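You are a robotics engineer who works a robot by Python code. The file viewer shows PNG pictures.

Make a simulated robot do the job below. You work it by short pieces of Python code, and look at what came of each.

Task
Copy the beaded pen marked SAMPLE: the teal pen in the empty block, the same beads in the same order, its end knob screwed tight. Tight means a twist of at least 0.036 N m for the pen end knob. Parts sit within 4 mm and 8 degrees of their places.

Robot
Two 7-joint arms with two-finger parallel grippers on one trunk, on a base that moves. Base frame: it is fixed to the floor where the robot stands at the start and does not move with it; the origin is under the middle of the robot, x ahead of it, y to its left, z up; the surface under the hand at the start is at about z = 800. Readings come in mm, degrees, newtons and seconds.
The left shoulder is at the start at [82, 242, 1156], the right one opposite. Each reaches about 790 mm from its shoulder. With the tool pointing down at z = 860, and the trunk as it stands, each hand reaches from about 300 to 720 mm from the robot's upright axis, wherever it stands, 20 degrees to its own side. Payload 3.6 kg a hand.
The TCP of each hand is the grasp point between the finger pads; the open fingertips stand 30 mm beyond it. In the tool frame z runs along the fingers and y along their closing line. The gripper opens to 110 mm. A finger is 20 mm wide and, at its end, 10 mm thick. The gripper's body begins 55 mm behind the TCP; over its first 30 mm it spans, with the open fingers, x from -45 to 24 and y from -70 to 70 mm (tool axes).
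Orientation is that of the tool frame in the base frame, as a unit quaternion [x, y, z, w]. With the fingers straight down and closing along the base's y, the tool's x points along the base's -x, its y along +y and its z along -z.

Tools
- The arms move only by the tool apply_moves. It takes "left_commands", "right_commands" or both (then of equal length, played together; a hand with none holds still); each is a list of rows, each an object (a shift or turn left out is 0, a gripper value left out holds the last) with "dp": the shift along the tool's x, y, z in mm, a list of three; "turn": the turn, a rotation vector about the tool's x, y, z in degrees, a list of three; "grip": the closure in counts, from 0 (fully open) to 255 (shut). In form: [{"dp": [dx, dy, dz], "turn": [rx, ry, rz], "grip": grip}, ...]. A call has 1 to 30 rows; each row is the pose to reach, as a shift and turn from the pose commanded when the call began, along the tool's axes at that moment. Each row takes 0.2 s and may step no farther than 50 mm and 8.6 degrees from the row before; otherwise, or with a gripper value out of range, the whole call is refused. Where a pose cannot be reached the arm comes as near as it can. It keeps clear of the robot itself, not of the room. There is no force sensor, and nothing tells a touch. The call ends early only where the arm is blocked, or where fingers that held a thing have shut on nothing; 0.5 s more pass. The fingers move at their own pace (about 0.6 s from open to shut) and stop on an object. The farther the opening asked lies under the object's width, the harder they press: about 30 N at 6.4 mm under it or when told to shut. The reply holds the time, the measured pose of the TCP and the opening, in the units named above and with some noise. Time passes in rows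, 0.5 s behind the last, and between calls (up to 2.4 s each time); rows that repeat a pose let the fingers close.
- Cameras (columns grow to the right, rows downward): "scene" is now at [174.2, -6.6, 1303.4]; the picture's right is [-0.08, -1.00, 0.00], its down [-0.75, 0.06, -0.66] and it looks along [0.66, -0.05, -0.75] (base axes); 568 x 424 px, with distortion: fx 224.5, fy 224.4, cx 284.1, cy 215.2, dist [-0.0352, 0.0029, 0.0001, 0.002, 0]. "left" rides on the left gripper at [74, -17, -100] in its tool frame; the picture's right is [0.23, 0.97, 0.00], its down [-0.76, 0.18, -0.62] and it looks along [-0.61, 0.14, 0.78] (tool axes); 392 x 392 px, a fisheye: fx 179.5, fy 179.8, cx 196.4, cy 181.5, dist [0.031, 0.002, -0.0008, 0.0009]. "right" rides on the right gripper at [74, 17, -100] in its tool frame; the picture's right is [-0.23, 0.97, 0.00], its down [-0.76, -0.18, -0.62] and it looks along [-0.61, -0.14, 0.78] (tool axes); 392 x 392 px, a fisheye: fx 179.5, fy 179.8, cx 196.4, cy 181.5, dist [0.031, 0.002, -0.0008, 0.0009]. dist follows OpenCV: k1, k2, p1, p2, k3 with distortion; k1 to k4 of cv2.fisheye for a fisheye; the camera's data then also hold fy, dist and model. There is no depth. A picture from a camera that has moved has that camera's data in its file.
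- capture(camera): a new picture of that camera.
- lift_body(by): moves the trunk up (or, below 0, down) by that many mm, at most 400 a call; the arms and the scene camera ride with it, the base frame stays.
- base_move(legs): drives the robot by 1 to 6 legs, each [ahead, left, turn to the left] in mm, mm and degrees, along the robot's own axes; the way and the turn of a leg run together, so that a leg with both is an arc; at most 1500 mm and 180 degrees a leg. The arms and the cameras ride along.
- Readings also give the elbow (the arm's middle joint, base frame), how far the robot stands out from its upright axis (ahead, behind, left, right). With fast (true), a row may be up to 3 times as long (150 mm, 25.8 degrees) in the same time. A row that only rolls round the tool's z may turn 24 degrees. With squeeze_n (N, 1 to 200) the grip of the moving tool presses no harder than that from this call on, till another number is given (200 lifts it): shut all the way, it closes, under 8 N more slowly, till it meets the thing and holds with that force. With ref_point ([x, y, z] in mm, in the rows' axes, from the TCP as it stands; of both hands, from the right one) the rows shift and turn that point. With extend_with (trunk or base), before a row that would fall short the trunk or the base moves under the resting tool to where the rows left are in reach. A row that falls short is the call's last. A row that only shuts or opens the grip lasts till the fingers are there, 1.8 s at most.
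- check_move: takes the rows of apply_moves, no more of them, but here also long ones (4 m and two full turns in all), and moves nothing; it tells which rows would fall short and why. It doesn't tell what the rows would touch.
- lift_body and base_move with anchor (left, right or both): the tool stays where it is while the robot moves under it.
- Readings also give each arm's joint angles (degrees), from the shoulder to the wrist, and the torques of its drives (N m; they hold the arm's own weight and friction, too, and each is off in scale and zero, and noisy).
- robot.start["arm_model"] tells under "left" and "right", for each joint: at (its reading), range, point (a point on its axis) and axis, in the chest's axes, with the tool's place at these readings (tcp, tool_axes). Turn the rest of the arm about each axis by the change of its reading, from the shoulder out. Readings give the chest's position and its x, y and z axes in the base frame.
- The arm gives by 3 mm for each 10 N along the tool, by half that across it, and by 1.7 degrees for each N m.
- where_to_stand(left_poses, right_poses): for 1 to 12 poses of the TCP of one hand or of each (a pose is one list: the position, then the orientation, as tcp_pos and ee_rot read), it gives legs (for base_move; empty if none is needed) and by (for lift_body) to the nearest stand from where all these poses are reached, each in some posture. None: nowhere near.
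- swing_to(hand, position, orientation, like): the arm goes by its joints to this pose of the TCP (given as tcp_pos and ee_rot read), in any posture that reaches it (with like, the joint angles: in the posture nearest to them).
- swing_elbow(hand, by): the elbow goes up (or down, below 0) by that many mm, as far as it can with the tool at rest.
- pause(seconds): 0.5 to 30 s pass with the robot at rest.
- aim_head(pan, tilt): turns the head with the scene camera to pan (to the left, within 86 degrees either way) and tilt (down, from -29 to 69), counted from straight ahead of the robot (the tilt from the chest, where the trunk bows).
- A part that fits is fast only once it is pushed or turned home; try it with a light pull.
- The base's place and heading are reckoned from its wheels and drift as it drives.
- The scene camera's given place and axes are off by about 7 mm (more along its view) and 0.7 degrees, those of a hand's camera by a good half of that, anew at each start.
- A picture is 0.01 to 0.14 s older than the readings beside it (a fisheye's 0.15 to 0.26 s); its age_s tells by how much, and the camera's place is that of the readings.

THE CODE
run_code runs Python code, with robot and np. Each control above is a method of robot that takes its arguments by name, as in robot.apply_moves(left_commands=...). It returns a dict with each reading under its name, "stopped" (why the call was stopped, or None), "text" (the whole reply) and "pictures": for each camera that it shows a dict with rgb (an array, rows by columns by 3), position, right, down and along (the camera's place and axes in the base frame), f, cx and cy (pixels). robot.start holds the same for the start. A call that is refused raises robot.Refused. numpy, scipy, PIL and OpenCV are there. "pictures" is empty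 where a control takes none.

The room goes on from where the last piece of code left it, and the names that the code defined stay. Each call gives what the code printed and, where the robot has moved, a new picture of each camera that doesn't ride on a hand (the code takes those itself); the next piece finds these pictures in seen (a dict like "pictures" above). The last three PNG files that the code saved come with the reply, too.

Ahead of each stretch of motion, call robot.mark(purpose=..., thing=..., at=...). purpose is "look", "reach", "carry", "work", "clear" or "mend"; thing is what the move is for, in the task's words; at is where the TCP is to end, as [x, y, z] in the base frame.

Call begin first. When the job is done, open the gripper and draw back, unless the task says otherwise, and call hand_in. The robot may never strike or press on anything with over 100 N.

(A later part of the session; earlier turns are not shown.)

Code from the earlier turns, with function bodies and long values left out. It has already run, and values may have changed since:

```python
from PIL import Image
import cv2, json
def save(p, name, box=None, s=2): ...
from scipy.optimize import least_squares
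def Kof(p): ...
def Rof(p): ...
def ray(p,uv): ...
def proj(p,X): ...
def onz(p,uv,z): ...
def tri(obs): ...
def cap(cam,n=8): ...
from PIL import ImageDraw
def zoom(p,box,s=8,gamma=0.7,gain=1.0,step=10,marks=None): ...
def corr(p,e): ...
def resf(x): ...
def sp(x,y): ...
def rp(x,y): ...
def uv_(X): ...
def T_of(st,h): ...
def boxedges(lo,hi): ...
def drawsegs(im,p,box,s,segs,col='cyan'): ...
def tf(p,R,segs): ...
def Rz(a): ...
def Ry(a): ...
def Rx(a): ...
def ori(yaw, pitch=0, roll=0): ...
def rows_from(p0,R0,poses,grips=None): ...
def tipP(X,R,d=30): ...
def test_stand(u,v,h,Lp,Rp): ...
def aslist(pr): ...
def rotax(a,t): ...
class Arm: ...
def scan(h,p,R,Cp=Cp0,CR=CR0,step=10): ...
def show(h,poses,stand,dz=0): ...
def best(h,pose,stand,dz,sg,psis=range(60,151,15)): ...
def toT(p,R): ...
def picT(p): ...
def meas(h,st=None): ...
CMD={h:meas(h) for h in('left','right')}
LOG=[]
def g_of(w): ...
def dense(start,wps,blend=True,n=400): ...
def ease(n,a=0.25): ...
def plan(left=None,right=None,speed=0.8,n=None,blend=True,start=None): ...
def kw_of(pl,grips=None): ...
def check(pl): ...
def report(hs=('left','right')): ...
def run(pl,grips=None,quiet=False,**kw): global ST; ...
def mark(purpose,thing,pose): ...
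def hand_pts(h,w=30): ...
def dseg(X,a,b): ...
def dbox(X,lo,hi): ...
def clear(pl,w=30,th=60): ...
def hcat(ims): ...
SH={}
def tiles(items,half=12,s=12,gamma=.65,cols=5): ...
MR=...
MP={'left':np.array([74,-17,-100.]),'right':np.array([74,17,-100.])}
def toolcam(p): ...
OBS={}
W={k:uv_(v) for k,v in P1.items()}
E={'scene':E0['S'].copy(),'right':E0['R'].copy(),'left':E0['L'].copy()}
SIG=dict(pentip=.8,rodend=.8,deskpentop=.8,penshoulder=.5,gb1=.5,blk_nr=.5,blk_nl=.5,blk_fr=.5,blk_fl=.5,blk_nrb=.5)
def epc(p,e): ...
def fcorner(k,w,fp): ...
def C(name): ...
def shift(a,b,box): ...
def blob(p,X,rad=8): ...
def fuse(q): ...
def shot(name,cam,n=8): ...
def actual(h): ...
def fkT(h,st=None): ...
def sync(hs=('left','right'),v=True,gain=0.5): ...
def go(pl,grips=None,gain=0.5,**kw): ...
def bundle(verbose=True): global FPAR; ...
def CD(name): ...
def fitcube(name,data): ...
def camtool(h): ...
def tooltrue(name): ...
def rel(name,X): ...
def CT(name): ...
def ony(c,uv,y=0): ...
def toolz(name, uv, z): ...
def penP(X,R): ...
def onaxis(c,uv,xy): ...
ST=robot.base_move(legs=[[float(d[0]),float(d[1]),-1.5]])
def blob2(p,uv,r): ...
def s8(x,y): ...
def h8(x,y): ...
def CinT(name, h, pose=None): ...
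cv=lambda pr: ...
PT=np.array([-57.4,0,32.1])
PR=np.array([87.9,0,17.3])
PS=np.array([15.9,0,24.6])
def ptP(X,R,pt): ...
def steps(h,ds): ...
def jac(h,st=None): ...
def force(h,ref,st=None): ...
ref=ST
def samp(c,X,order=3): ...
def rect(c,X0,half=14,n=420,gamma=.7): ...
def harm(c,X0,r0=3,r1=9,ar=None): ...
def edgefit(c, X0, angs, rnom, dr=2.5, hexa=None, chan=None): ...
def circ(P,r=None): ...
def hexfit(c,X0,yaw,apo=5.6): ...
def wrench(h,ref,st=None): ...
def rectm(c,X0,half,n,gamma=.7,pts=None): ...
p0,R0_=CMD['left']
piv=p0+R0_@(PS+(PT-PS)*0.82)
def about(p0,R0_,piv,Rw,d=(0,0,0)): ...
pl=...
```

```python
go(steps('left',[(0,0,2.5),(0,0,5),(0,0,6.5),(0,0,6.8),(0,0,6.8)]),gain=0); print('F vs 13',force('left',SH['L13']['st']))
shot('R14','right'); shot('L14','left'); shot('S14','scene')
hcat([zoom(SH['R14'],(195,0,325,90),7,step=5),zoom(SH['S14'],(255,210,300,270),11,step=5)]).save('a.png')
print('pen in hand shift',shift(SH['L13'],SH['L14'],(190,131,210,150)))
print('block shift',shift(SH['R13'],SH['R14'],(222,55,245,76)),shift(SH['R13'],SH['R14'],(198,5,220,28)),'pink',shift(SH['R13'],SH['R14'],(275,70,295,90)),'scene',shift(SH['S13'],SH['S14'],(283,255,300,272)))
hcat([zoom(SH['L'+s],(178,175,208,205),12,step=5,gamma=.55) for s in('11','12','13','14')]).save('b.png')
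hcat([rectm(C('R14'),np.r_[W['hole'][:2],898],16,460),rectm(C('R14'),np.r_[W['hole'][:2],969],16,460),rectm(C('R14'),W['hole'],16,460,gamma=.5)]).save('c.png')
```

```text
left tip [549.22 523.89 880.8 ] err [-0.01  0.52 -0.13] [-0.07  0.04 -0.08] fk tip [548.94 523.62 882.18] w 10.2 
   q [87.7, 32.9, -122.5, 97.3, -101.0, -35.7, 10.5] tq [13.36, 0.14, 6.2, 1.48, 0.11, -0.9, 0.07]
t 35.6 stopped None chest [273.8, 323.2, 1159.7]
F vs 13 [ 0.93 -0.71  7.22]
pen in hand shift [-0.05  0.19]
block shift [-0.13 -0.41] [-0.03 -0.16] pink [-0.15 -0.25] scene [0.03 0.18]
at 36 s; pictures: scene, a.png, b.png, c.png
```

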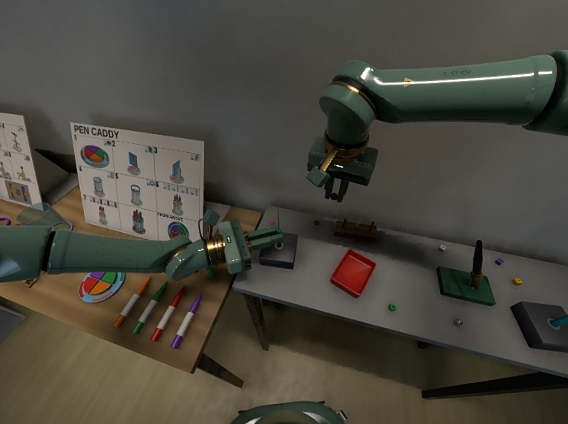

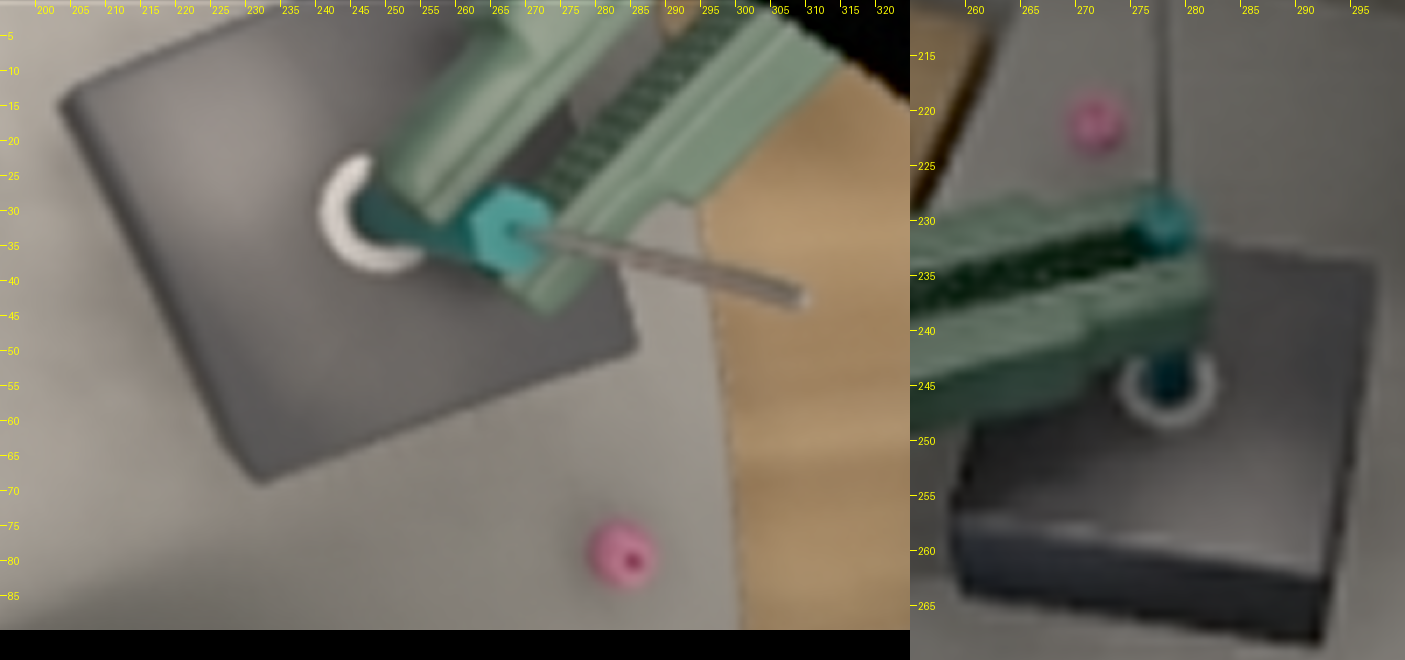

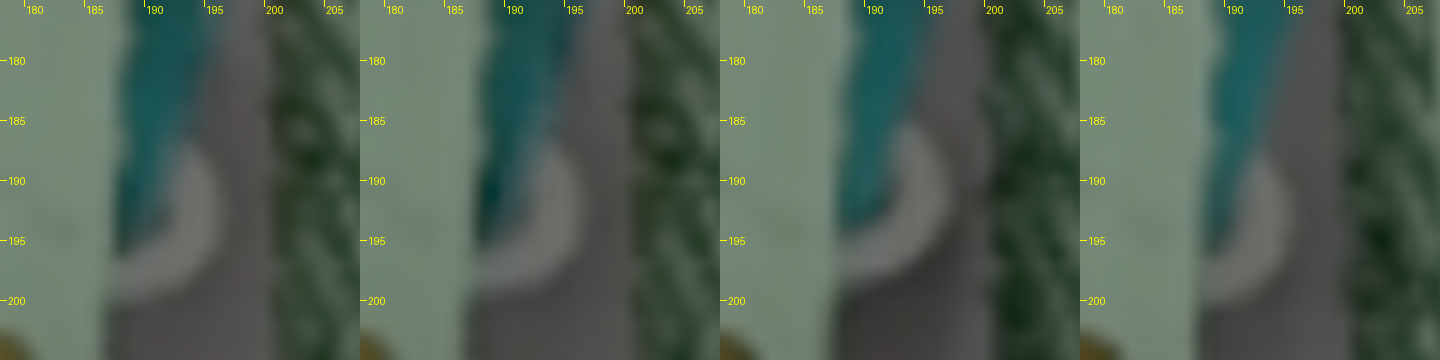

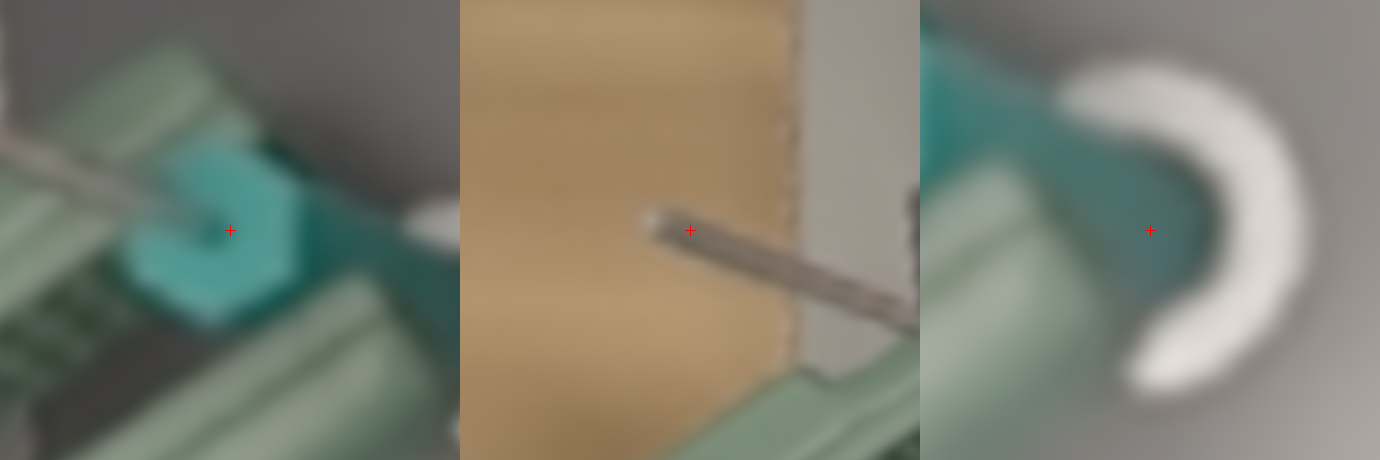

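```python
def rodline(c,A,B,ts=np.linspace(.25,.9,10),rr=1.4):
    # returns points on the rod's middle (silhouette edges), shifted sideways from the guess A-B
    out=[]; ax=(B-A)/np.linalg.norm(B-A)
    for t in ts:
        X=A+t*(B-A); n=np.cross(ax,X-c['position']); n/=np.linalg.norm(n); s=np.linspace(-5,5,201)
        I=samp(c,X+s[None,:,None]*n+np.linspace(-2.5,2.5,11)[:,None,None]*ax).mean(0)
        bg=I[:20].mean(0)+(s[:,None]+4.5)/9*(I[-20:].mean(0)-I[:20].mean(0)); D=np.linalg.norm(I-bg,axis=1)
        m=np.where(D>0.4*D.max())[0]; out.append((X+n*(s[m[0]]+s[m[-1]])/2,s[m[-1]]-s[m[0]],D.max()))
    return out
for s,zs in(('10',896.),('11',895.5),('12',895.3),('13',895.3),('14',899.3)):
    c=C('R'+s); ring=np.r_[circ(edgefit(c,W['hole'],np.r_[-150:20:4],11.1),11.1)[0],W['hole'][2]]
    ring=np.r_[circ(edgefit(c,ring,np.r_[-150:20:4],11.1),11.1)[0],W['hole'][2]]
    hx=hexfit(c,np.array([548,525.5,zs]),-38.4 if s<'13' else (-41 if s=='13' else -30))[0]
    top=onz(c,{'10':(308,40.7),'11':(305.3,44.3),'12':(306.5,42.4),'13':(306.1,43.7),'14':(309.7,42.7)}[s],zs+71)
    L_=rodline(c,hx,top,np.linspace(.4,.92,8)); n=np.cross([0,0,1],ring-c['position']); n/=np.linalg.norm(n)
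    z=np.r_[hx[2],[l[0][2] for l in L_]]; y=np.r_[(hx-ring)@n,[(l[0]-ring)@n for l in L_]]; k=np.polyfit(z-ring[2],y,1,w=np.r_[2.5,np.ones(8)])
    print(s,'R n',n,'off',round(k[1],2),'tilt',round(np.degrees(k[0]),2),y,np.array([l[1] for l in L_]).mean())
    c=C('L'+s); p,R=toolcam(SH['L'+s]); sh=p+R@PS; tp=p+R@PR; yaw=np.degrees(np.arctan2(R[1,2],R[0,2]))
    g=np.r_[sh[:2],ring[2]]
    for it in range(2):
        x,sd=circ(edgefit(c,g,yaw+np.r_[-185:-45:4],11.1,2.2),11.1); g=np.r_[x,ring[2]]
    L_=rodline(c,sh,tp,np.linspace(.08,.92,10)); n=np.cross([0,0,1],g-c['position']); n/=np.linalg.norm(n)
    z=np.array([l[0][2] for l in L_]); y=np.array([(l[0]-g)@n for l in L_]); k=np.polyfit(z-g[2],y,1)
    base=sh+(sh-tp)*(sh[2]-g[2])/(tp[2]-sh[2])
    print('   L n',n,'off',round(k[1],2),'tilt',round(np.degrees(k[0]),2),y,'model off',round((base-g)@n,2),base-g,round(sd,2))
```

```text
10 R n [-0.92  0.4   0.  ] off -0.21 tilt 1.73 [1.59 2.53 2.94 2.76 2.9  3.04 3.16 3.4  3.59] 3.1375
   L n [ 0.71  0.71 -0.  ] off 0.63 tilt -1.41 [-0.21 -1.66 -1.95 -1.15 -1.94 -1.76 -1.94 -2.11 -2.4  -2.35] model off 0.13 [-0.42  0.59  0.  ] 0.23
11 R n [-0.93  0.37  0.  ] off -0.52 tilt -0.3 [-0.87 -1.02 -1.15  0.11 -1.15 -1.26 -1.27 -1.24 -1.32] 3.525
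   L n [ 0.71  0.7  -0.  ] off 0.2 tilt -0.52 [ 0.12 -0.5  -0.45 -1.39 -0.34 -1.01 -1.11 -0.6  -0.53 -0.92] model off 0.21 [0.   0.29 0.  ] 0.29
12 R n [-0.93  0.37  0.  ] off -0.45 tilt 0.43 [ 0.05 -0.4   0.37  0.05  0.44  0.46  0.47  0.51  0.6 ] 3.7875000000000005
   L n [ 0.71  0.71 -0.  ] off 0.59 tilt -1.1 [ 0.2  -1.09 -1.3  -1.56 -0.95 -1.56 -1.3  -1.34 -1.63 -1.76] model off 0.14 [0.14 0.06 0.  ] 0.35
13 R n [-0.93  0.37  0.  ] off -0.4 tilt -0.01 [-0.37 -1.15 -0.31 -0.21 -0.44 -0.4  -0.38 -0.41 -0.34] 4.29375
   L n [ 0.88  0.48 -0.  ] off 0.13 tilt -0.17 [-0.27 -0.13 -0.11  0.04  0.33 -0.3  -0.33 -0.26 -0.24 -0.29] model off -0.13 [-0.54  0.72  0.  ] 0.5
14 R n [-0.93  0.36  0.  ] off -0.45 tilt 0.38 [ 0.01 -0.39  0.04  0.29  0.37  0.37  0.37  0.48  0.4 ] 3.75625
   L n [ 0.87  0.49 -0.  ] off 0.25 tilt -0.62 [-0.66 -0.7  -0.68 -0.54 -0.76 -0.47 -0.83 -0.89 -0.48 -1.99] model off -0.87 [-0.95 -0.08  0.  ] 0.51
at 36 s; pictures: none, as the robot has not moved
```

```python
ref=ST
go(steps('left',[(-0.2,0,-1.5),(-0.3,0,-3),(-0.3,0,-4.2),(-0.3,0,-5.5),(-0.3,0,-6.8),(-0.3,0,-7.5),(-0.3,0,-7.5)]),gain=0); print('F',force('left',ref))
def look(s,prev):
    shot('R'+s,'right'); shot('L'+s,'left'); shot('S'+s,'scene')
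    hcat([zoom(SH['R'+s],(195,0,325,90),7,step=5),zoom(SH['L'+s],(170,125,220,205),8,step=5)]).save('a.png')
    print('pen in hand shift',shift(SH['L'+prev],SH['L'+s],(190,131,210,150)))
    print('block shift',shift(SH['R'+prev],SH['R'+s],(222,55,245,76)),shift(SH['R'+prev],SH['R'+s],(198,5,220,28)),'pink',shift(SH['R'+prev],SH['R'+s],(275,70,295,90)))
look('15','14')
```

```text
left tip [549.6  524.1  874.83] err [0.67 0.73 1.4 ] [ 0.07 -0.05 -0.01] fk tip [548.85 524.29 874.38] w 10.0 
   q [86.8, 32.5, -122.6, 96.3, -101.1, -36.1, 10.4] tq [12.73, -1.0, 6.1, 2.58, -0.01, -0.78, 0.08]
t 37.0 stopped None chest [273.7, 323.5, 1159.7]
F [ 0.06 -2.81 -0.93]
pen in hand shift [-0.02 -0.28]
block shift [-0.09  0.  ] [-0.14 -0.1 ] pink [0.1 0.2]
at 37 s; pictures: scene, a.png
```

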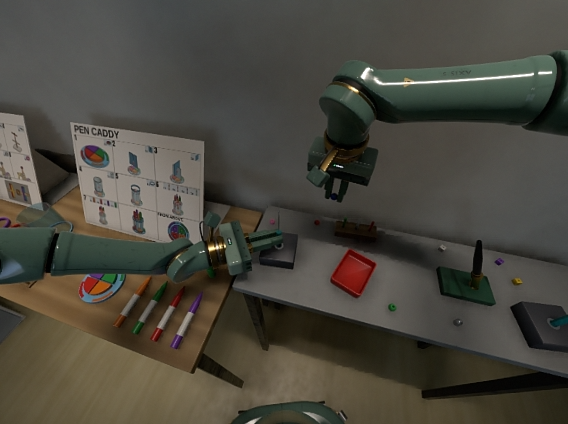

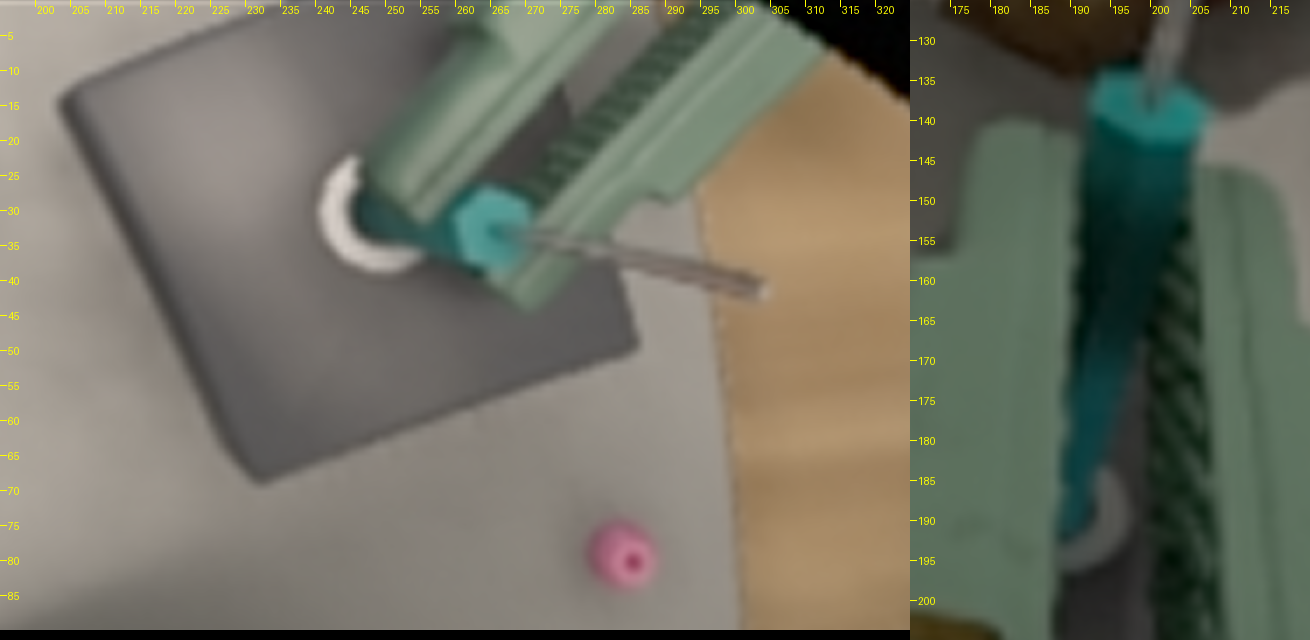

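```python
go(steps('left',[(0.1,0.2,-2),(0.2,0.3,-5),(0.2,0.3,-8),(0.2,0.3,-11),(0.2,0.3,-13.5),(0.2,0.3,-15),(0.2,0.3,-15.3)]),gain=0); print('F',force('left',ref))
look('16','15')
```

```text
left tip [550.37 524.48 861.38] err [1.24 0.81 3.25] [-0.37 -0.32 -0.19] fk tip [550.95 524.01 862.39] w 9.9 
   q [85.2, 31.4, -123.0, 93.5, -102.4, -38.6, 12.5] tq [10.27, 0.35, 3.16, 0.24, 0.17, 0.52, -0.02]
t 38.5 stopped None chest [274.0, 322.1, 1159.1]
F [ 1.43 -0.71 -7.87]
pen in hand shift [ 0.2  -0.75]
block shift [0.2  0.12] [0.22 0.29] pink [0.04 0.03]
at 39 s; pictures: scene, a.png
```

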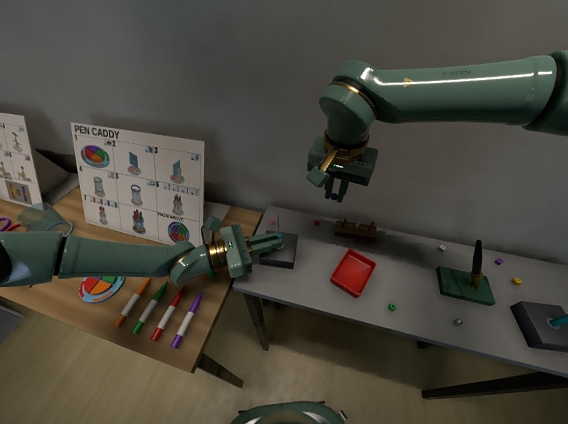

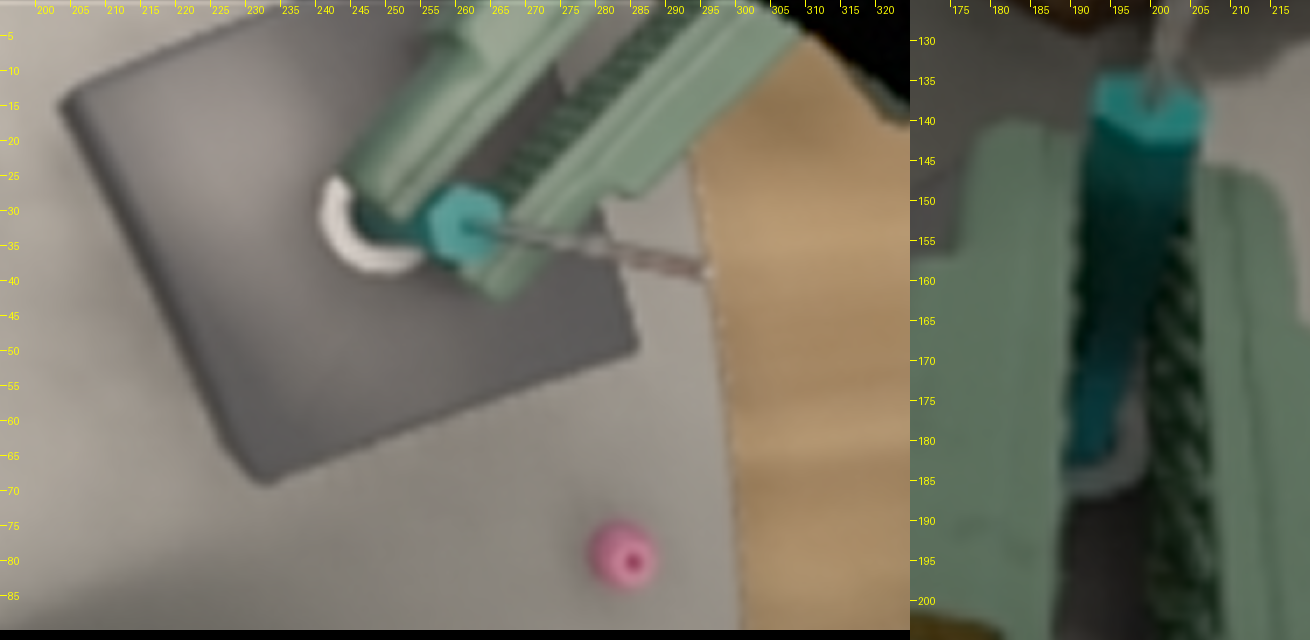

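```python
go(steps('left',[(0,0,-2),(0,0,-3.5),(0,0,-3.6)]),gain=0); print('F',force('left',ref))
look('17','16')
go(steps('left',[(0,0,4),(0,0,7.5),(0,0,9.2),(0,0,9.4)]),gain=0); print('F',force('left',ref))
look('18','17')
hcat([zoom(SH['L'+s],(180,165,210,195),14,step=5,gamma=.5) for s in('16','17','18')]).save('b.png')
```

```text
left tip [549.56 525.   861.22] err [0.43 1.33 6.69] [-0.65 -0.8  -0.32] fk tip [550.2  523.36 861.35] w 9.9 
   q [84.8, 31.2, -123.0, 93.0, -102.7, -39.4, 12.9] tq [6.84, 0.19, -0.12, -0.78, 0.07, 2.04, 0.0]
t 39.2 stopped None chest [273.5, 322.2, 1159.1]
F [  2.52  -2.27 -16.4 ]
pen in hand shift [-0.02  0.11]
block shift [0.18 0.29] [0.11 0.43] pink [0.01 0.24]
left tip [549.51 523.77 864.84] err [0.37 0.1  0.92] [-0.04  0.03 -0.18] fk tip [551.31 523.43 866.13] w 10.1 
   q [85.6, 31.7, -122.8, 94.4, -102.2, -37.5, 11.9] tq [14.26, 0.12, 5.87, 1.29, 0.12, -0.94, 0.06]
t 40.3 stopped None chest [275.5, 322.1, 1160.6]
F [-0.28  0.68  0.25]
pen in hand shift [ 0.04 -0.2 ]
block shift [-0.13 -0.61] [-0.15 -0.63] pink [-0.12 -0.37]
at 40 s; pictures: scene, a.png, b.png
```

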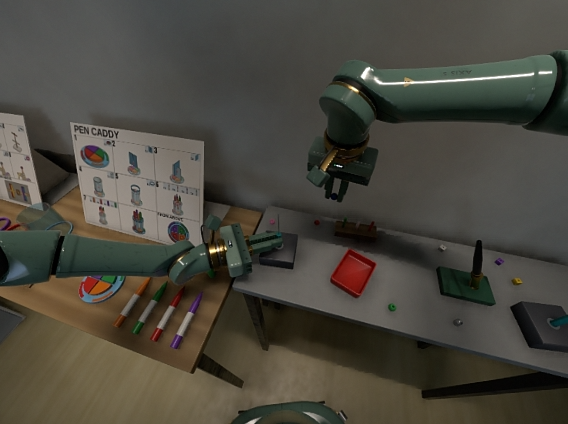

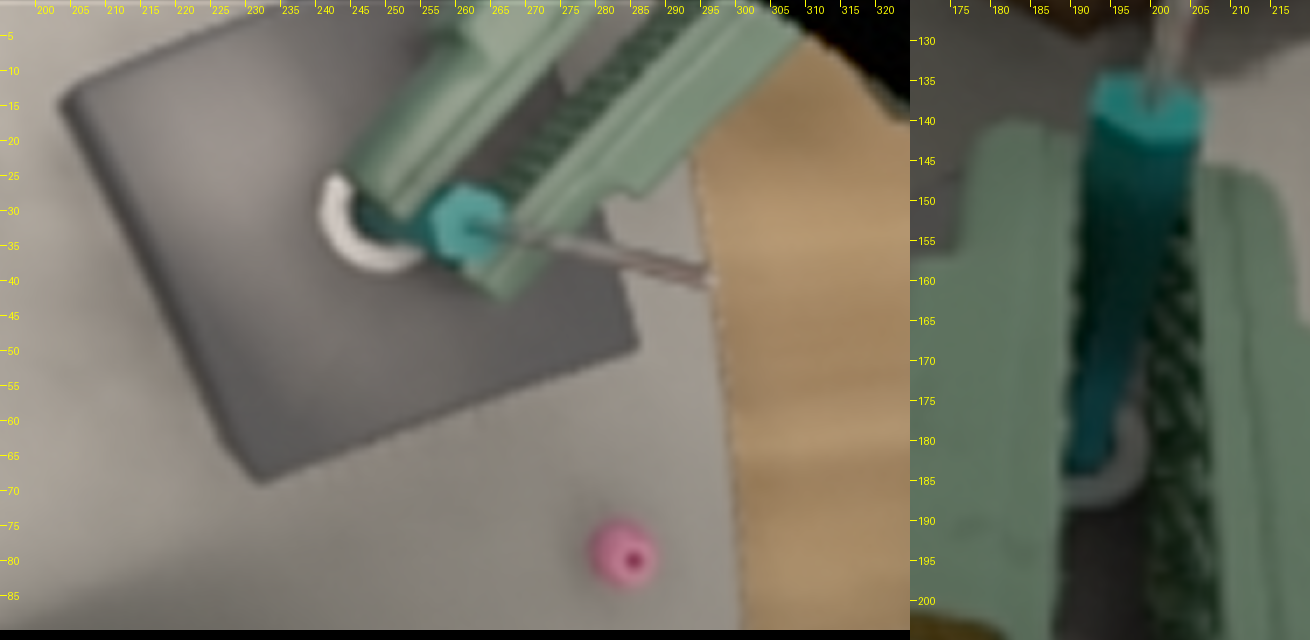

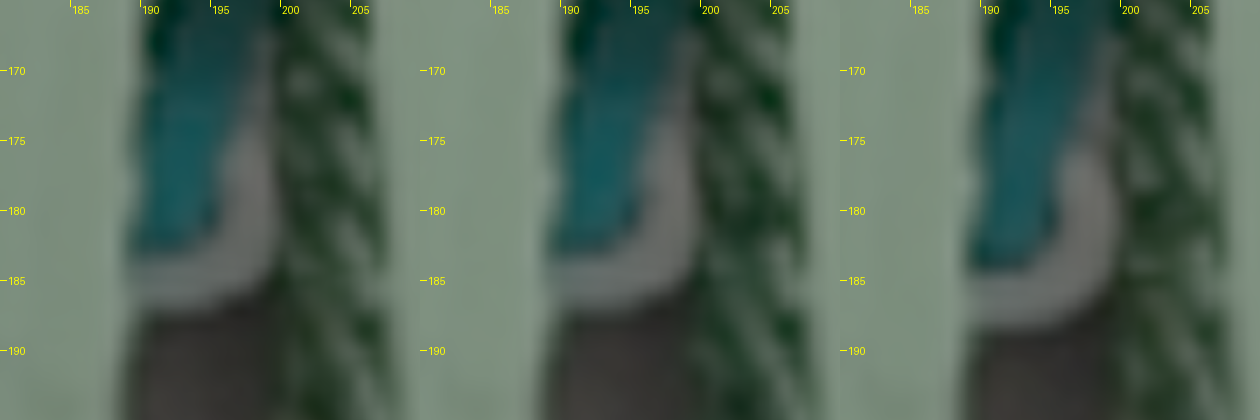

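```python
OBS.pop('R9'); OBS.pop('L9'); OBS.pop('S9')
for s,zs in(('16',880.),('18',882.5)):
    c=C('R'+s); ring=np.r_[circ(edgefit(c,W['hole'],np.r_[-130:20:4],11.1),11.1)[0],W['hole'][2]]
    hx=hexfit(c,np.array([548,525.5,zs]),-24)[0]
    OBS['R'+s]=dict(hole2=proj(c,ring),pink=blob(c,W['pink'],9),red=blob(c,W['red'],9),green=blob(c,W['green'],9)); OBS['R'+s]['sh'+s]=proj(c,hx)
    c=C('L'+s); g=ring
    for it in range(2): g=np.r_[circ(edgefit(c,g,-53.7+np.r_[-195:-105:4],11.1,2.2),11.1)[0],ring[2]]
    OBS['L'+s]=dict(hole2=proj(c,g),pink=blob(c,W['pink'],9),red=blob(c,W['red'],9),green=blob(c,W['green'],9)); OBS['L'+s]['sh'+s]=proj(c,hexfit(c,np.array([548,525.5,zs]),-24)[0])
    W['sh'+s]=hx; print(OBS['L'+s]['sh'+s],OBS['L'+s]['hole2'])
W['hole2']=ring; SIG['hole2']=.35
bundle(False)
for k in('hole','hole2','sh16','sh18','shole'): print(k,W[k])
c=CD('L6'); zz=np.arange(830,890,1.); I=samp(c,np.array([[508,-59.9,z] for z in zz])); print(np.c_[zz,I].round(0)[[*range(2,12),*range(46,58)]])
```

```text
[200.08 138.13] [189.17 177.94]
[199.96 138.06] [198.07 197.22]
cost 359.9475971358959 dof 259
{'scene': array([ 1.88, -5.66,  9.35,  0.29,  0.53,  0.34]), 'right': array([ 4.61, -1.35, -6.17,  0.05, -0.16, -0.24]), 'left': array([ 0.52,  1.97, -2.54, -0.11, -0.03, -0.06])} [-0.55  1.03  0.01] {0: array([0., 0., 0.]), 1: array([-0.72,  0.59,  0.1 ]), 2: array([-1.27, -0.69, -0.02])}
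sd {'scene': array([1.23, 1.85, 1.02, 0.18, 0.12, 0.1 ]), 'right': array([0.3 , 0.38, 0.58, 0.11, 0.09, 0.08]), 'left': array([0.3 , 0.35, 0.54, 0.1 , 0.09, 0.08])}
[('S0', 'rodend', array([-0.46,  0.86])), ('R1', 'f_mm', array([0.05, 1.19])), ('R8', 'deskpentop', array([-0.19,  0.99])), ('S8', 'deskpentop', array([-0.08, -1.11])), ('L16', 'green', array([ 4.96, -2.54])), ('L18', 'hole2', array([ -9.19, -16.67])), ('L18', 'green', array([ 6.31, -2.67]))]
hole [546.97 524.77 836.55]
hole2 [545.78 525.16 836.08]
sh16 [546.4  525.58 880.24]
sh18 [546.91 525.44 882.87]
shole [508.29 -59.41 837.23]
[[832.  54.  52.  50.]
 [833.  56.  55.  53.]
 [834.  54.  53.  51.]
 [835.  53.  54.  52.]
 [836.  51.  55.  52.]
 [837.  36.  45.  43.]
 [838.  18.  33.  31.]
 [839.   8.  28.  26.]
 [840.   3.  28.  25.]
 [841.   2.  30.  27.]
 [876.   5.  46.  42.]
 [877.   5.  45.  42.]
 [878.   5.  44.  41.]
 [879.   6.  43.  41.]
 [880.   8.  40.  42.]
 [881.   7.  35.  40.]
 [882.   4.  27.  37.]
 [883.   2.  20.  34.]
 [884.   1.  16.  35.]
 [885.   3.  16.  38.]
 [886.   4.  17.  42.]
 [887.   6.  21.  48.]]
at 40 s; pictures: none, as the robot has not moved
```

```python
OBS['L16'].pop('green'); OBS['L18'].pop('green'); OBS['L18'].pop('hole2')
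bundle(False)
for k in('hole','hole2','sh16','sh18','shole'): print(k,W[k])
go(steps('left',[(0,0,-1.8),(0,0,-3.0)]),gain=0); print('F',force('left',ref))
def handhand(pl,w=15):
    from scipy.spatial import cKDTree
    p,R=CMD['left']; T=cKDTree(hand_pts('left',10)@R.T+p); Hh=hand_pts('right',w)
    d=[T.query(Hh@R.T+p)[0].min() for p,R in pl['right']]; print('hand-hand',round(min(d),1),int(np.argmin(d)))
ROD=rel('R16',W['sh16'])+[0,0,71.3]; print(ROD)
Rth=ori(-38,10); BB=np.array([2.3,-0.5,33.0])
tgt=ptP(ROD+[0,0,4],Rth,BB)
pl=plan(right=[ptP(ROD+[6,-9,16],Rth,BB),tgt],n=7); pl['right']+=[tgt]
clear(pl,15); handhand(pl); check(pl)
pl2={'right':pl['right']+[ptP(ROD+[0,0,-50],Rth,BB)]}; handhand(pl2); check(pl2)
mark('carry','blue bead onto the pen',ptP(ROD+[0,0,-45],Rth,BB))
go(pl,gain=0)
shot('R20','right'); shot('L20','left'); shot('S20','scene')
def pair(s,marks=None):
    mr=ml=None
    if marks is not None: mr,ml=marks
    return hcat([zoom(SH['R'+s],(166,125,216,175),14,step=5,gamma=.55,marks=mr),zoom(SH['L'+s],(204,10,254,60),14,step=5,gamma=.55,marks=ml)])
pair('20').save('a.png')
hcat([zoom(SH['R20'],(100,30,290,220),3.7,step=20),zoom(SH['L20'],(120,0,310,190),3.7,step=20)]).save('b.png')
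```

```text
cost 64.26915501010369 dof 253
{'scene': array([ 0.94, -7.26,  9.49,  0.17,  0.62,  0.43]), 'right': array([ 4.9 , -1.1 , -6.44,  0.09, -0.26, -0.22]), 'left': array([ 1.19,  1.82, -2.34, -0.2 , -0.29,  0.03])} [-0.57  1.01 -0.13] {0: array([0., 0., 0.]), 1: array([-0.94,  0.29,  0.08]), 2: array([-0.39, -1.34, -0.08])}
sd {'scene': array([1.19, 1.82, 1.01, 0.17, 0.11, 0.1 ]), 'right': array([0.29, 0.38, 0.56, 0.11, 0.09, 0.08]), 'left': array([0.27, 0.35, 0.52, 0.1 , 0.08, 0.08])}
[('S0', 'rodend', array([-0.57,  0.84])), ('R1', 'f_mm', array([0.07, 1.15])), ('R8', 'deskpentop', array([-0.18,  0.71])), ('S8', 'deskpentop', array([-0.13, -0.83]))]
hole [548.08 524.64 836.33]
hole2 [547.54 525.25 835.8 ]
sh16 [547.57 525.82 879.45]
sh18 [547.59 525.52 881.72]
shole [507.82 -59.5  837.5 ]
left tip [550.27 522.76 861.84] err [ 1.13 -0.9   0.91] [-0.04  0.   -0.07] fk tip [551.33 523.78 863.86] w 10.1 
   q [85.2, 31.6, -122.7, 94.1, -102.1, -37.6, 11.5] tq [12.88, 0.5, 5.86, 2.54, 0.12, -0.65, 0.03]
t 41.0 stopped None chest [275.5, 322.4, 1160.7]
F [-0.78 -0.64 -0.91]
[546.95 528.47 950.47]
right 8 clear {'wall': (55.3, 0)}
hand-hand 77.0 6
every row is in reach
hand-hand 23.5 8
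every row is in reach
right tip [548.21 528.02 957.73] err [-0.43  0.23 -0.09] [-0.05 -0.1   0.18] fk tip [549.2  527.19 958.82] w 14.8 
   q [112.4, 9.5, -102.3, 89.8, -118.0, 105.8, -76.4] tq [15.97, 1.52, 7.83, -0.74, -0.1, -0.03, 0.07]
t 43.1 stopped None chest [275.4, 322.4, 1160.7]
at 43 s; pictures: scene, a.png, b.png
```

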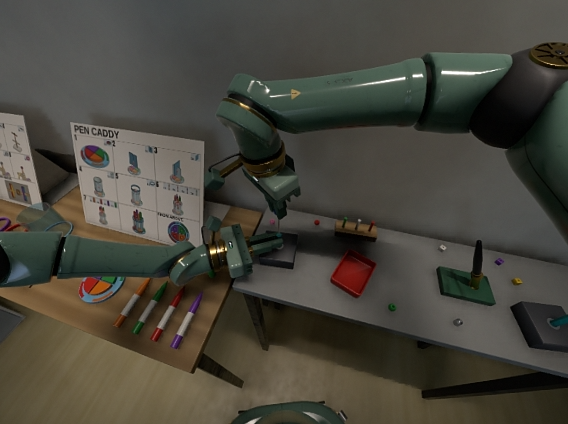

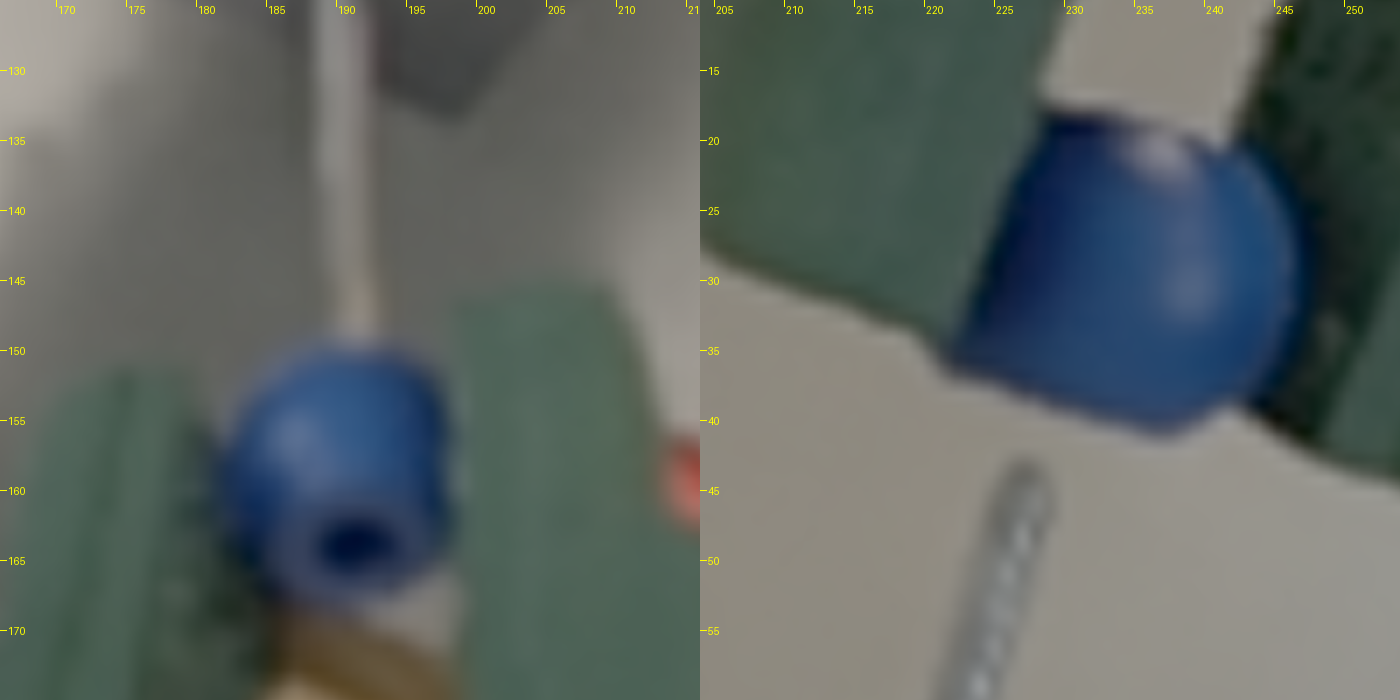

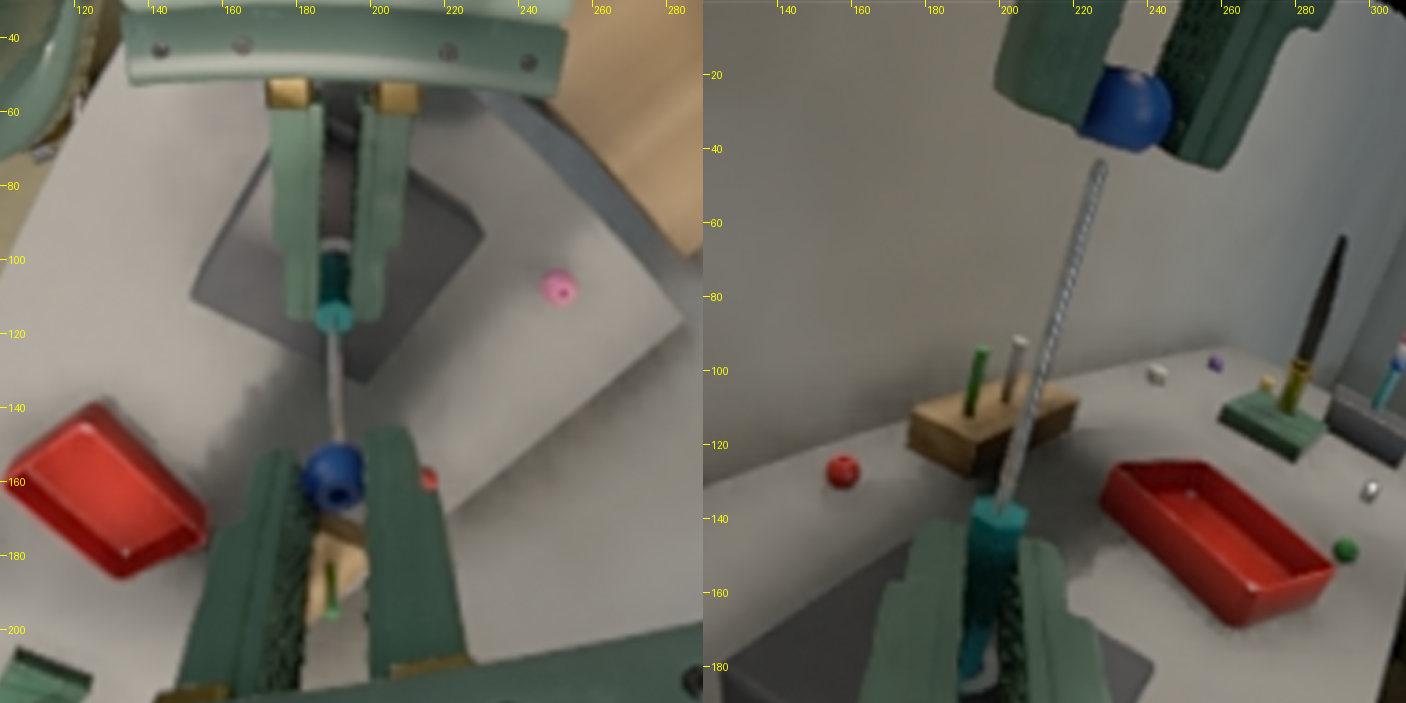

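```python
def vrect(c,X0,half=14,n=560,gamma=.55,ov=None):
    d=X0-c['position']; r=np.cross(d,[0,0,1.]); r/=np.linalg.norm(r); g=np.linspace(-half,half,n)
    X=X0+g[None,:,None]*r-g[:,None,None]*np.array([0,0,1.])
    im=Image.fromarray((255*(np.clip(samp(c,X),0,255)/255)**gamma).astype(np.uint8)); dr=ImageDraw.Draw(im); s=n/2/half
    for k in range(-half+1,half):
        dr.line([(n/2+k*s,0),(n/2+k*s,8 if k%5 else 16)],fill='yellow'); dr.line([(0,n/2+k*s),(8 if k%5 else 16,n/2+k*s)],fill='yellow')
        dr.point([(n/2,n/2+k*s),(n/2+k*s,n/2),(n/2+1,n/2+k*s),(n/2+k*s,n/2+1)],fill='red')
    return im
def sphere_outline(c,X,r,h,n=72):
    z=np.linspace(-h/2,h/2,27); a=np.linspace(0,2*np.pi,90)
    P=X+np.stack([np.sqrt(r*r-z*z)[:,None]*np.cos(a),np.sqrt(r*r-z*z)[:,None]*np.sin(a),z[:,None]+0*a],-1).reshape(-1,3)
    return cv2.convexHull(proj(c,P).astype(np.float32)).reshape(-1,2)
def silfit(c,X,outl,pts):
    # shift X across the view so that its outline passes through the given picture points
    Rr=Rof(c); d=(X-c['position']); d/=np.linalg.norm(d); a=np.cross(d,[0,0,1.]); a/=np.linalg.norm(a); b=np.cross(a,d)
    f=lambda x:[cv2.pointPolygonTest(outl(c,X+x[0]*a+x[1]*b).reshape(-1,1,2),(float(u),float(v)),True) for u,v in pts]
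    s=least_squares(f,[0.01,0.01],diff_step=None,x_scale=1,jac=lambda x:np.array([(np.array(f(x+e))-np.array(f(x-e)))/.1 for e in np.eye(2)*.05]).T)
    return proj(c,X+s.x[0]*a+s.x[1]*b),s.fun
p,R=toolcam(SH['R20']); Bc=p+R@[1.2,-0.6,26.6]
ol=lambda c,X:sphere_outline(c,X,8.0,13.0)
uL,res=silfit(C('L20'),Bc,ol,[(221.3,36.4),(225,37.7),(230,39.3),(235,40.8),(240,40),(244.3,37.3),(247.3,31.5),(246.8,26),(244.5,22.3),(238,18.9),(232,17.7)]); print(uL,res)
uR,res=silfit(C('R20'),Bc,ol,[(190.5,149.5),(185,151.7),(182,156),(181.6,160),(183.3,164.3),(187,167.2),(191,168.2),(195,167),(195.5,150.6)]); print(uR,res)
OBS['R20']=dict(b20=uR,pink=blob(C('R20'),W['pink'],9),sh20=proj(C('R20'),hexfit(C('R20'),W['sh16'],-24)[0]))
OBS['L20']=dict(b20=uL,pink=blob(C('L20'),W['pink'],9),red=blob(C('L20'),W['red'],9),sh20=proj(C('L20'),hexfit(C('L20'),W['sh16'],-24)[0]),purple=blob(C('L20'),W['purple'],9))
OBS['R18']['rt18']=(296.6,39.8); OBS['L18']['rt18']=(227.1,45.0); W['rt18']=W['sh18']+[0,0,70.5]
OBS['R16']['rt16']=(296.0,38.7); OBS['L16']['rt16']=(227.1,45.0); W['rt16']=W['sh16']+[0,0,70.5]
W['b20']=Bc; W['sh20']=W['sh16'].copy()
tiles([(s+k,SH[s],v) for s in('R20','L20') for k,v in OBS[s].items()]+[(s+k,SH[s],OBS[s][k]) for s,k in(('R18','rt18'),('L18','rt18'),('R16','rt16'),('L16','rt16'))],half=10,s=12,cols=6).save('b.png')
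bundle(False)
for k in('hole2','sh16','rt16','sh18','rt18','sh20','b20'): print(k,W[k])
for s in('16','18'):
    p,R=tooltrue('L'+s); a,b=R.T@(W['sh'+s]-p),R.T@(W['rt'+s]-p); p2,R2=tooltrue('L20'); print(a,b,R2.T@(W['sh20']-p2),'rod dir now',R2@(b-a))
p,R=tooltrue('R20'); print('bead in tool',R.T@(W['b20']-p),'top hole',onz(CD('R20'),(191.2,163.8),W['b20'][2]+6.5))
hcat([vrect(CD('L20'),W['sh20']+[0,0,76]),rectm(CD('R20'),W['b20']+[0,0,6.5],14,560,.5)]).save('a.png')
```

```text
[233.02  29.21] [-0.3   0.38  0.29  0.23  0.64 -0.01 -0.41 -0.3   0.16  0.37  0.76]
[190.97 158.78] [ 0.14  0.16  0.03 -0.02 -0.02  0.12  0.01  0.27  0.08]
cost 67.71853908613102 dof 265
{'scene': array([ 0.54, -6.96,  9.39,  0.2 ,  0.66,  0.4 ]), 'right': array([ 4.89, -1.29, -6.53,  0.02, -0.26, -0.21]), 'left': array([ 1.31,  1.71, -2.43, -0.24, -0.33, -0.02])} [-0.56  1.03 -0.14] {0: array([0., 0., 0.]), 1: array([-0.76,  0.26,  0.08]), 2: array([-0.25, -1.28, -0.07])}
sd {'scene': array([1.16, 1.81, 1.01, 0.17, 0.11, 0.1 ]), 'right': array([0.27, 0.36, 0.56, 0.1 , 0.08, 0.08]), 'left': array([0.25, 0.33, 0.51, 0.09, 0.07, 0.07])}
[('S0', 'rodend', array([-0.55,  0.84])), ('R1', 'f_mm', array([0.08, 1.14])), ('S8', 'deskpentop', array([-0.13, -0.79]))]
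hole2 [547.7  525.3  835.64]
sh16 [547.72 525.89 879.4 ]
rt16 [547.02 527.18 949.84]
sh18 [547.74 525.57 881.68]
rt18 [547.55 526.2  952.34]
sh20 [547.85 524.87 879.5 ]
b20 [546.69 526.22 960.45]
[17.22 -0.03 24.35] [87.22 -0.18 16.34] [17.26  0.18 24.15] rod dir now [-0.4   0.77 70.45]
[17.07 -0.09 24.77] [87.29 -0.13 16.9 ] [17.26  0.18 24.15] rod dir now [-0.4   0.58 70.66]
bead in tool [ 0.85 -0.75 27.33] top hole [546.74 526.44 966.95]
at 43 s; pictures: b.png, a.png
```

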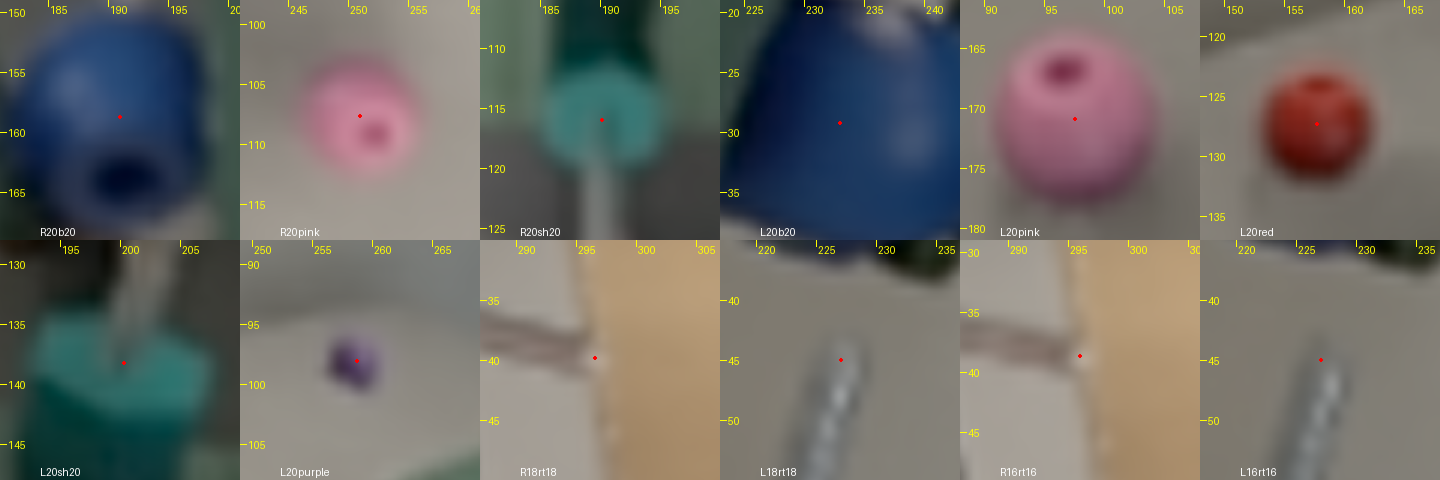

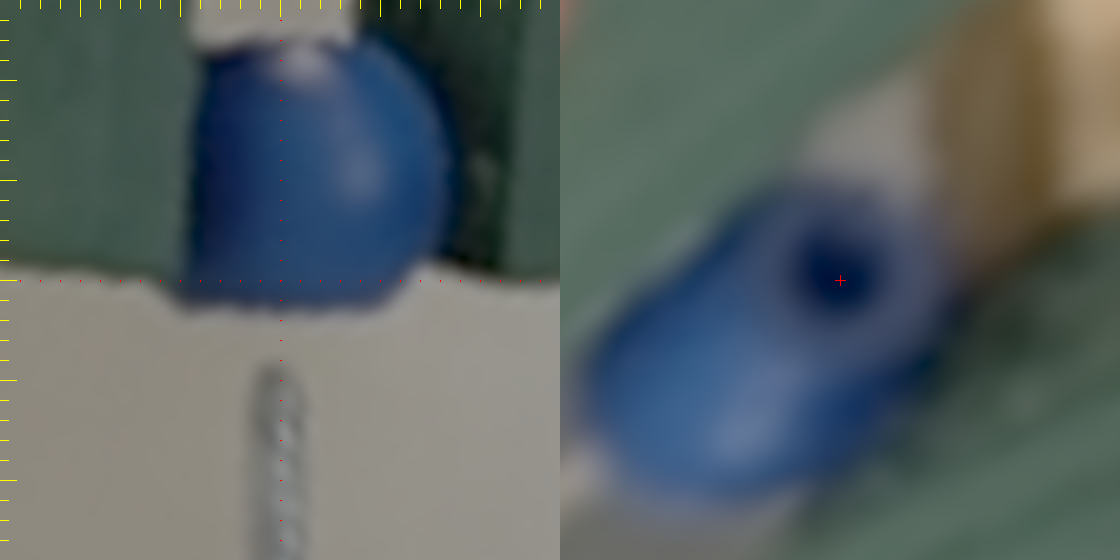

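```python
refR=ST; c=np.array([0.75,-0.65,0])
go(steps('right',[c+[0,0,-z] for z in(0.8,2.5,4.5,6.5,8,8.3)]),gain=0); print('F',force('right',refR))
shot('R21','right'); shot('L21','left')
pair('21').save('a.png'); print('bead in hand',shift(SH['R20'],SH['R21'],(184,152,198,168)))
```

```text
right tip [549.17 527.01 949.53] err [-0.22 -0.12  0.  ] [-0.03 -0.07  0.18] fk tip [550.1  527.01 950.04] w 14.8 
   q [111.5, 9.4, -102.8, 89.7, -118.5, 105.0, -76.0] tq [15.77, 1.24, 8.17, -0.89, -0.2, -0.21, 0.14]
t 44.4 stopped None chest [275.4, 322.3, 1160.7]
F [ 0.21  1.09 -0.12]
bead in hand [-0.11  0.  ]
at 44 s; pictures: scene, a.png
```

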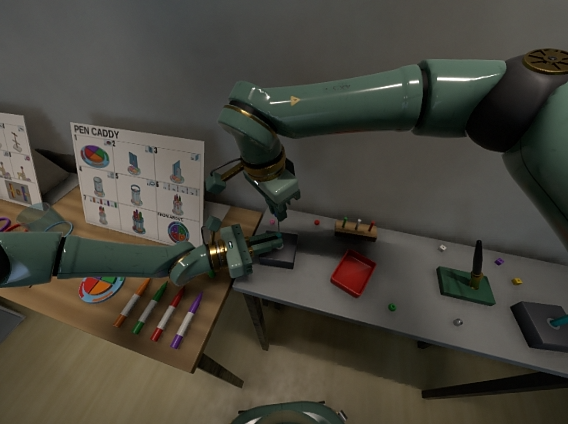

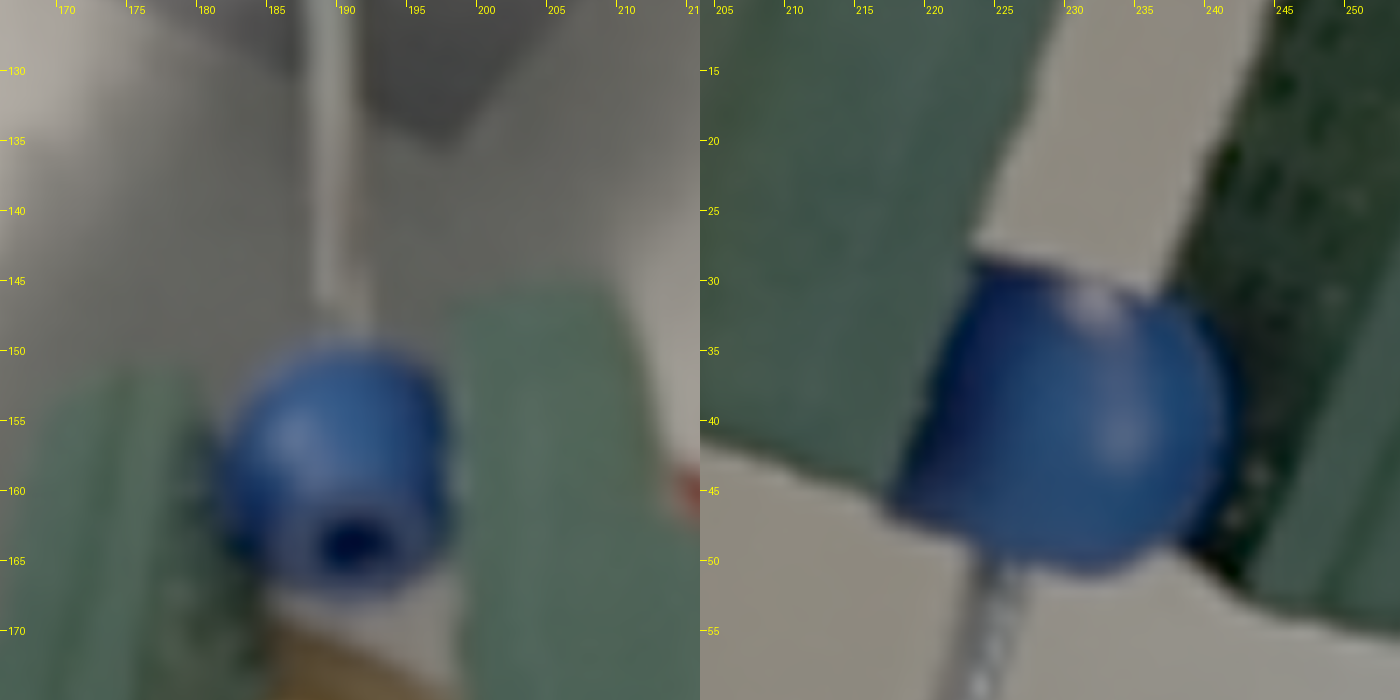

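```python
dn=np.array([0.4,-0.65,-70])/70
pl=steps('right',[dn*z for z in(4,12,22,32,40,45,46,46)])
go(pl,{'right':[None]*7+[g_of(28)]},gain=0)
shot('R22','right'); shot('L22','left')
hcat([zoom(SH['R22'],(130,70,250,190),5.8,step=20),zoom(SH['L22'],(155,35,275,155),5.8,step=20)]).save('a.png')
box=(185,205,290,300); s=10
im=zoom(SH['S4'],box,s,gamma=0.5); p,R=toolcam(SH['L6']); c=corr(SH['S4'],E['scene'])
drawsegs(im,c,box,s,tf(p,R,boxedges((-24,-56,-100),(24,56,-55))))
drawsegs(im,c,box,s,tf(p,R,boxedges((-45,-20,-100),(-24,20,-60))),'red')
im.save('b.png')
box=(170,200,280,300); s=10
im=zoom(SH['S5'],box,s,gamma=0.5); p,R=toolcam(SH['L7']); c=corr(SH['S5'],E['scene'])
drawsegs(im,c,box,s,tf(p,R,boxedges((-24,-56,-100),(24,56,-55))))
drawsegs(im,c,box,s,tf(p+R@MP['left'],R@MR['left'],boxedges((-14,-14,-28),(14,14,2))),'red')
im.save('c.png')
```

```text
right tip [550.45 526.74 903.04] err [ 0.8   0.03 -0.48] [-0.31  0.09  0.07] fk tip [551.11 527.48 904.25] w 28.1 
   q [106.6, 8.7, -105.1, 88.7, -120.9, 100.9, -73.4] tq [15.89, 1.06, 7.78, -0.31, -0.13, 0.04, 0.15]
t 46.3 stopped None chest [275.5, 322.4, 1160.7]
at 46 s; pictures: scene, a.png, b.png, c.png
```

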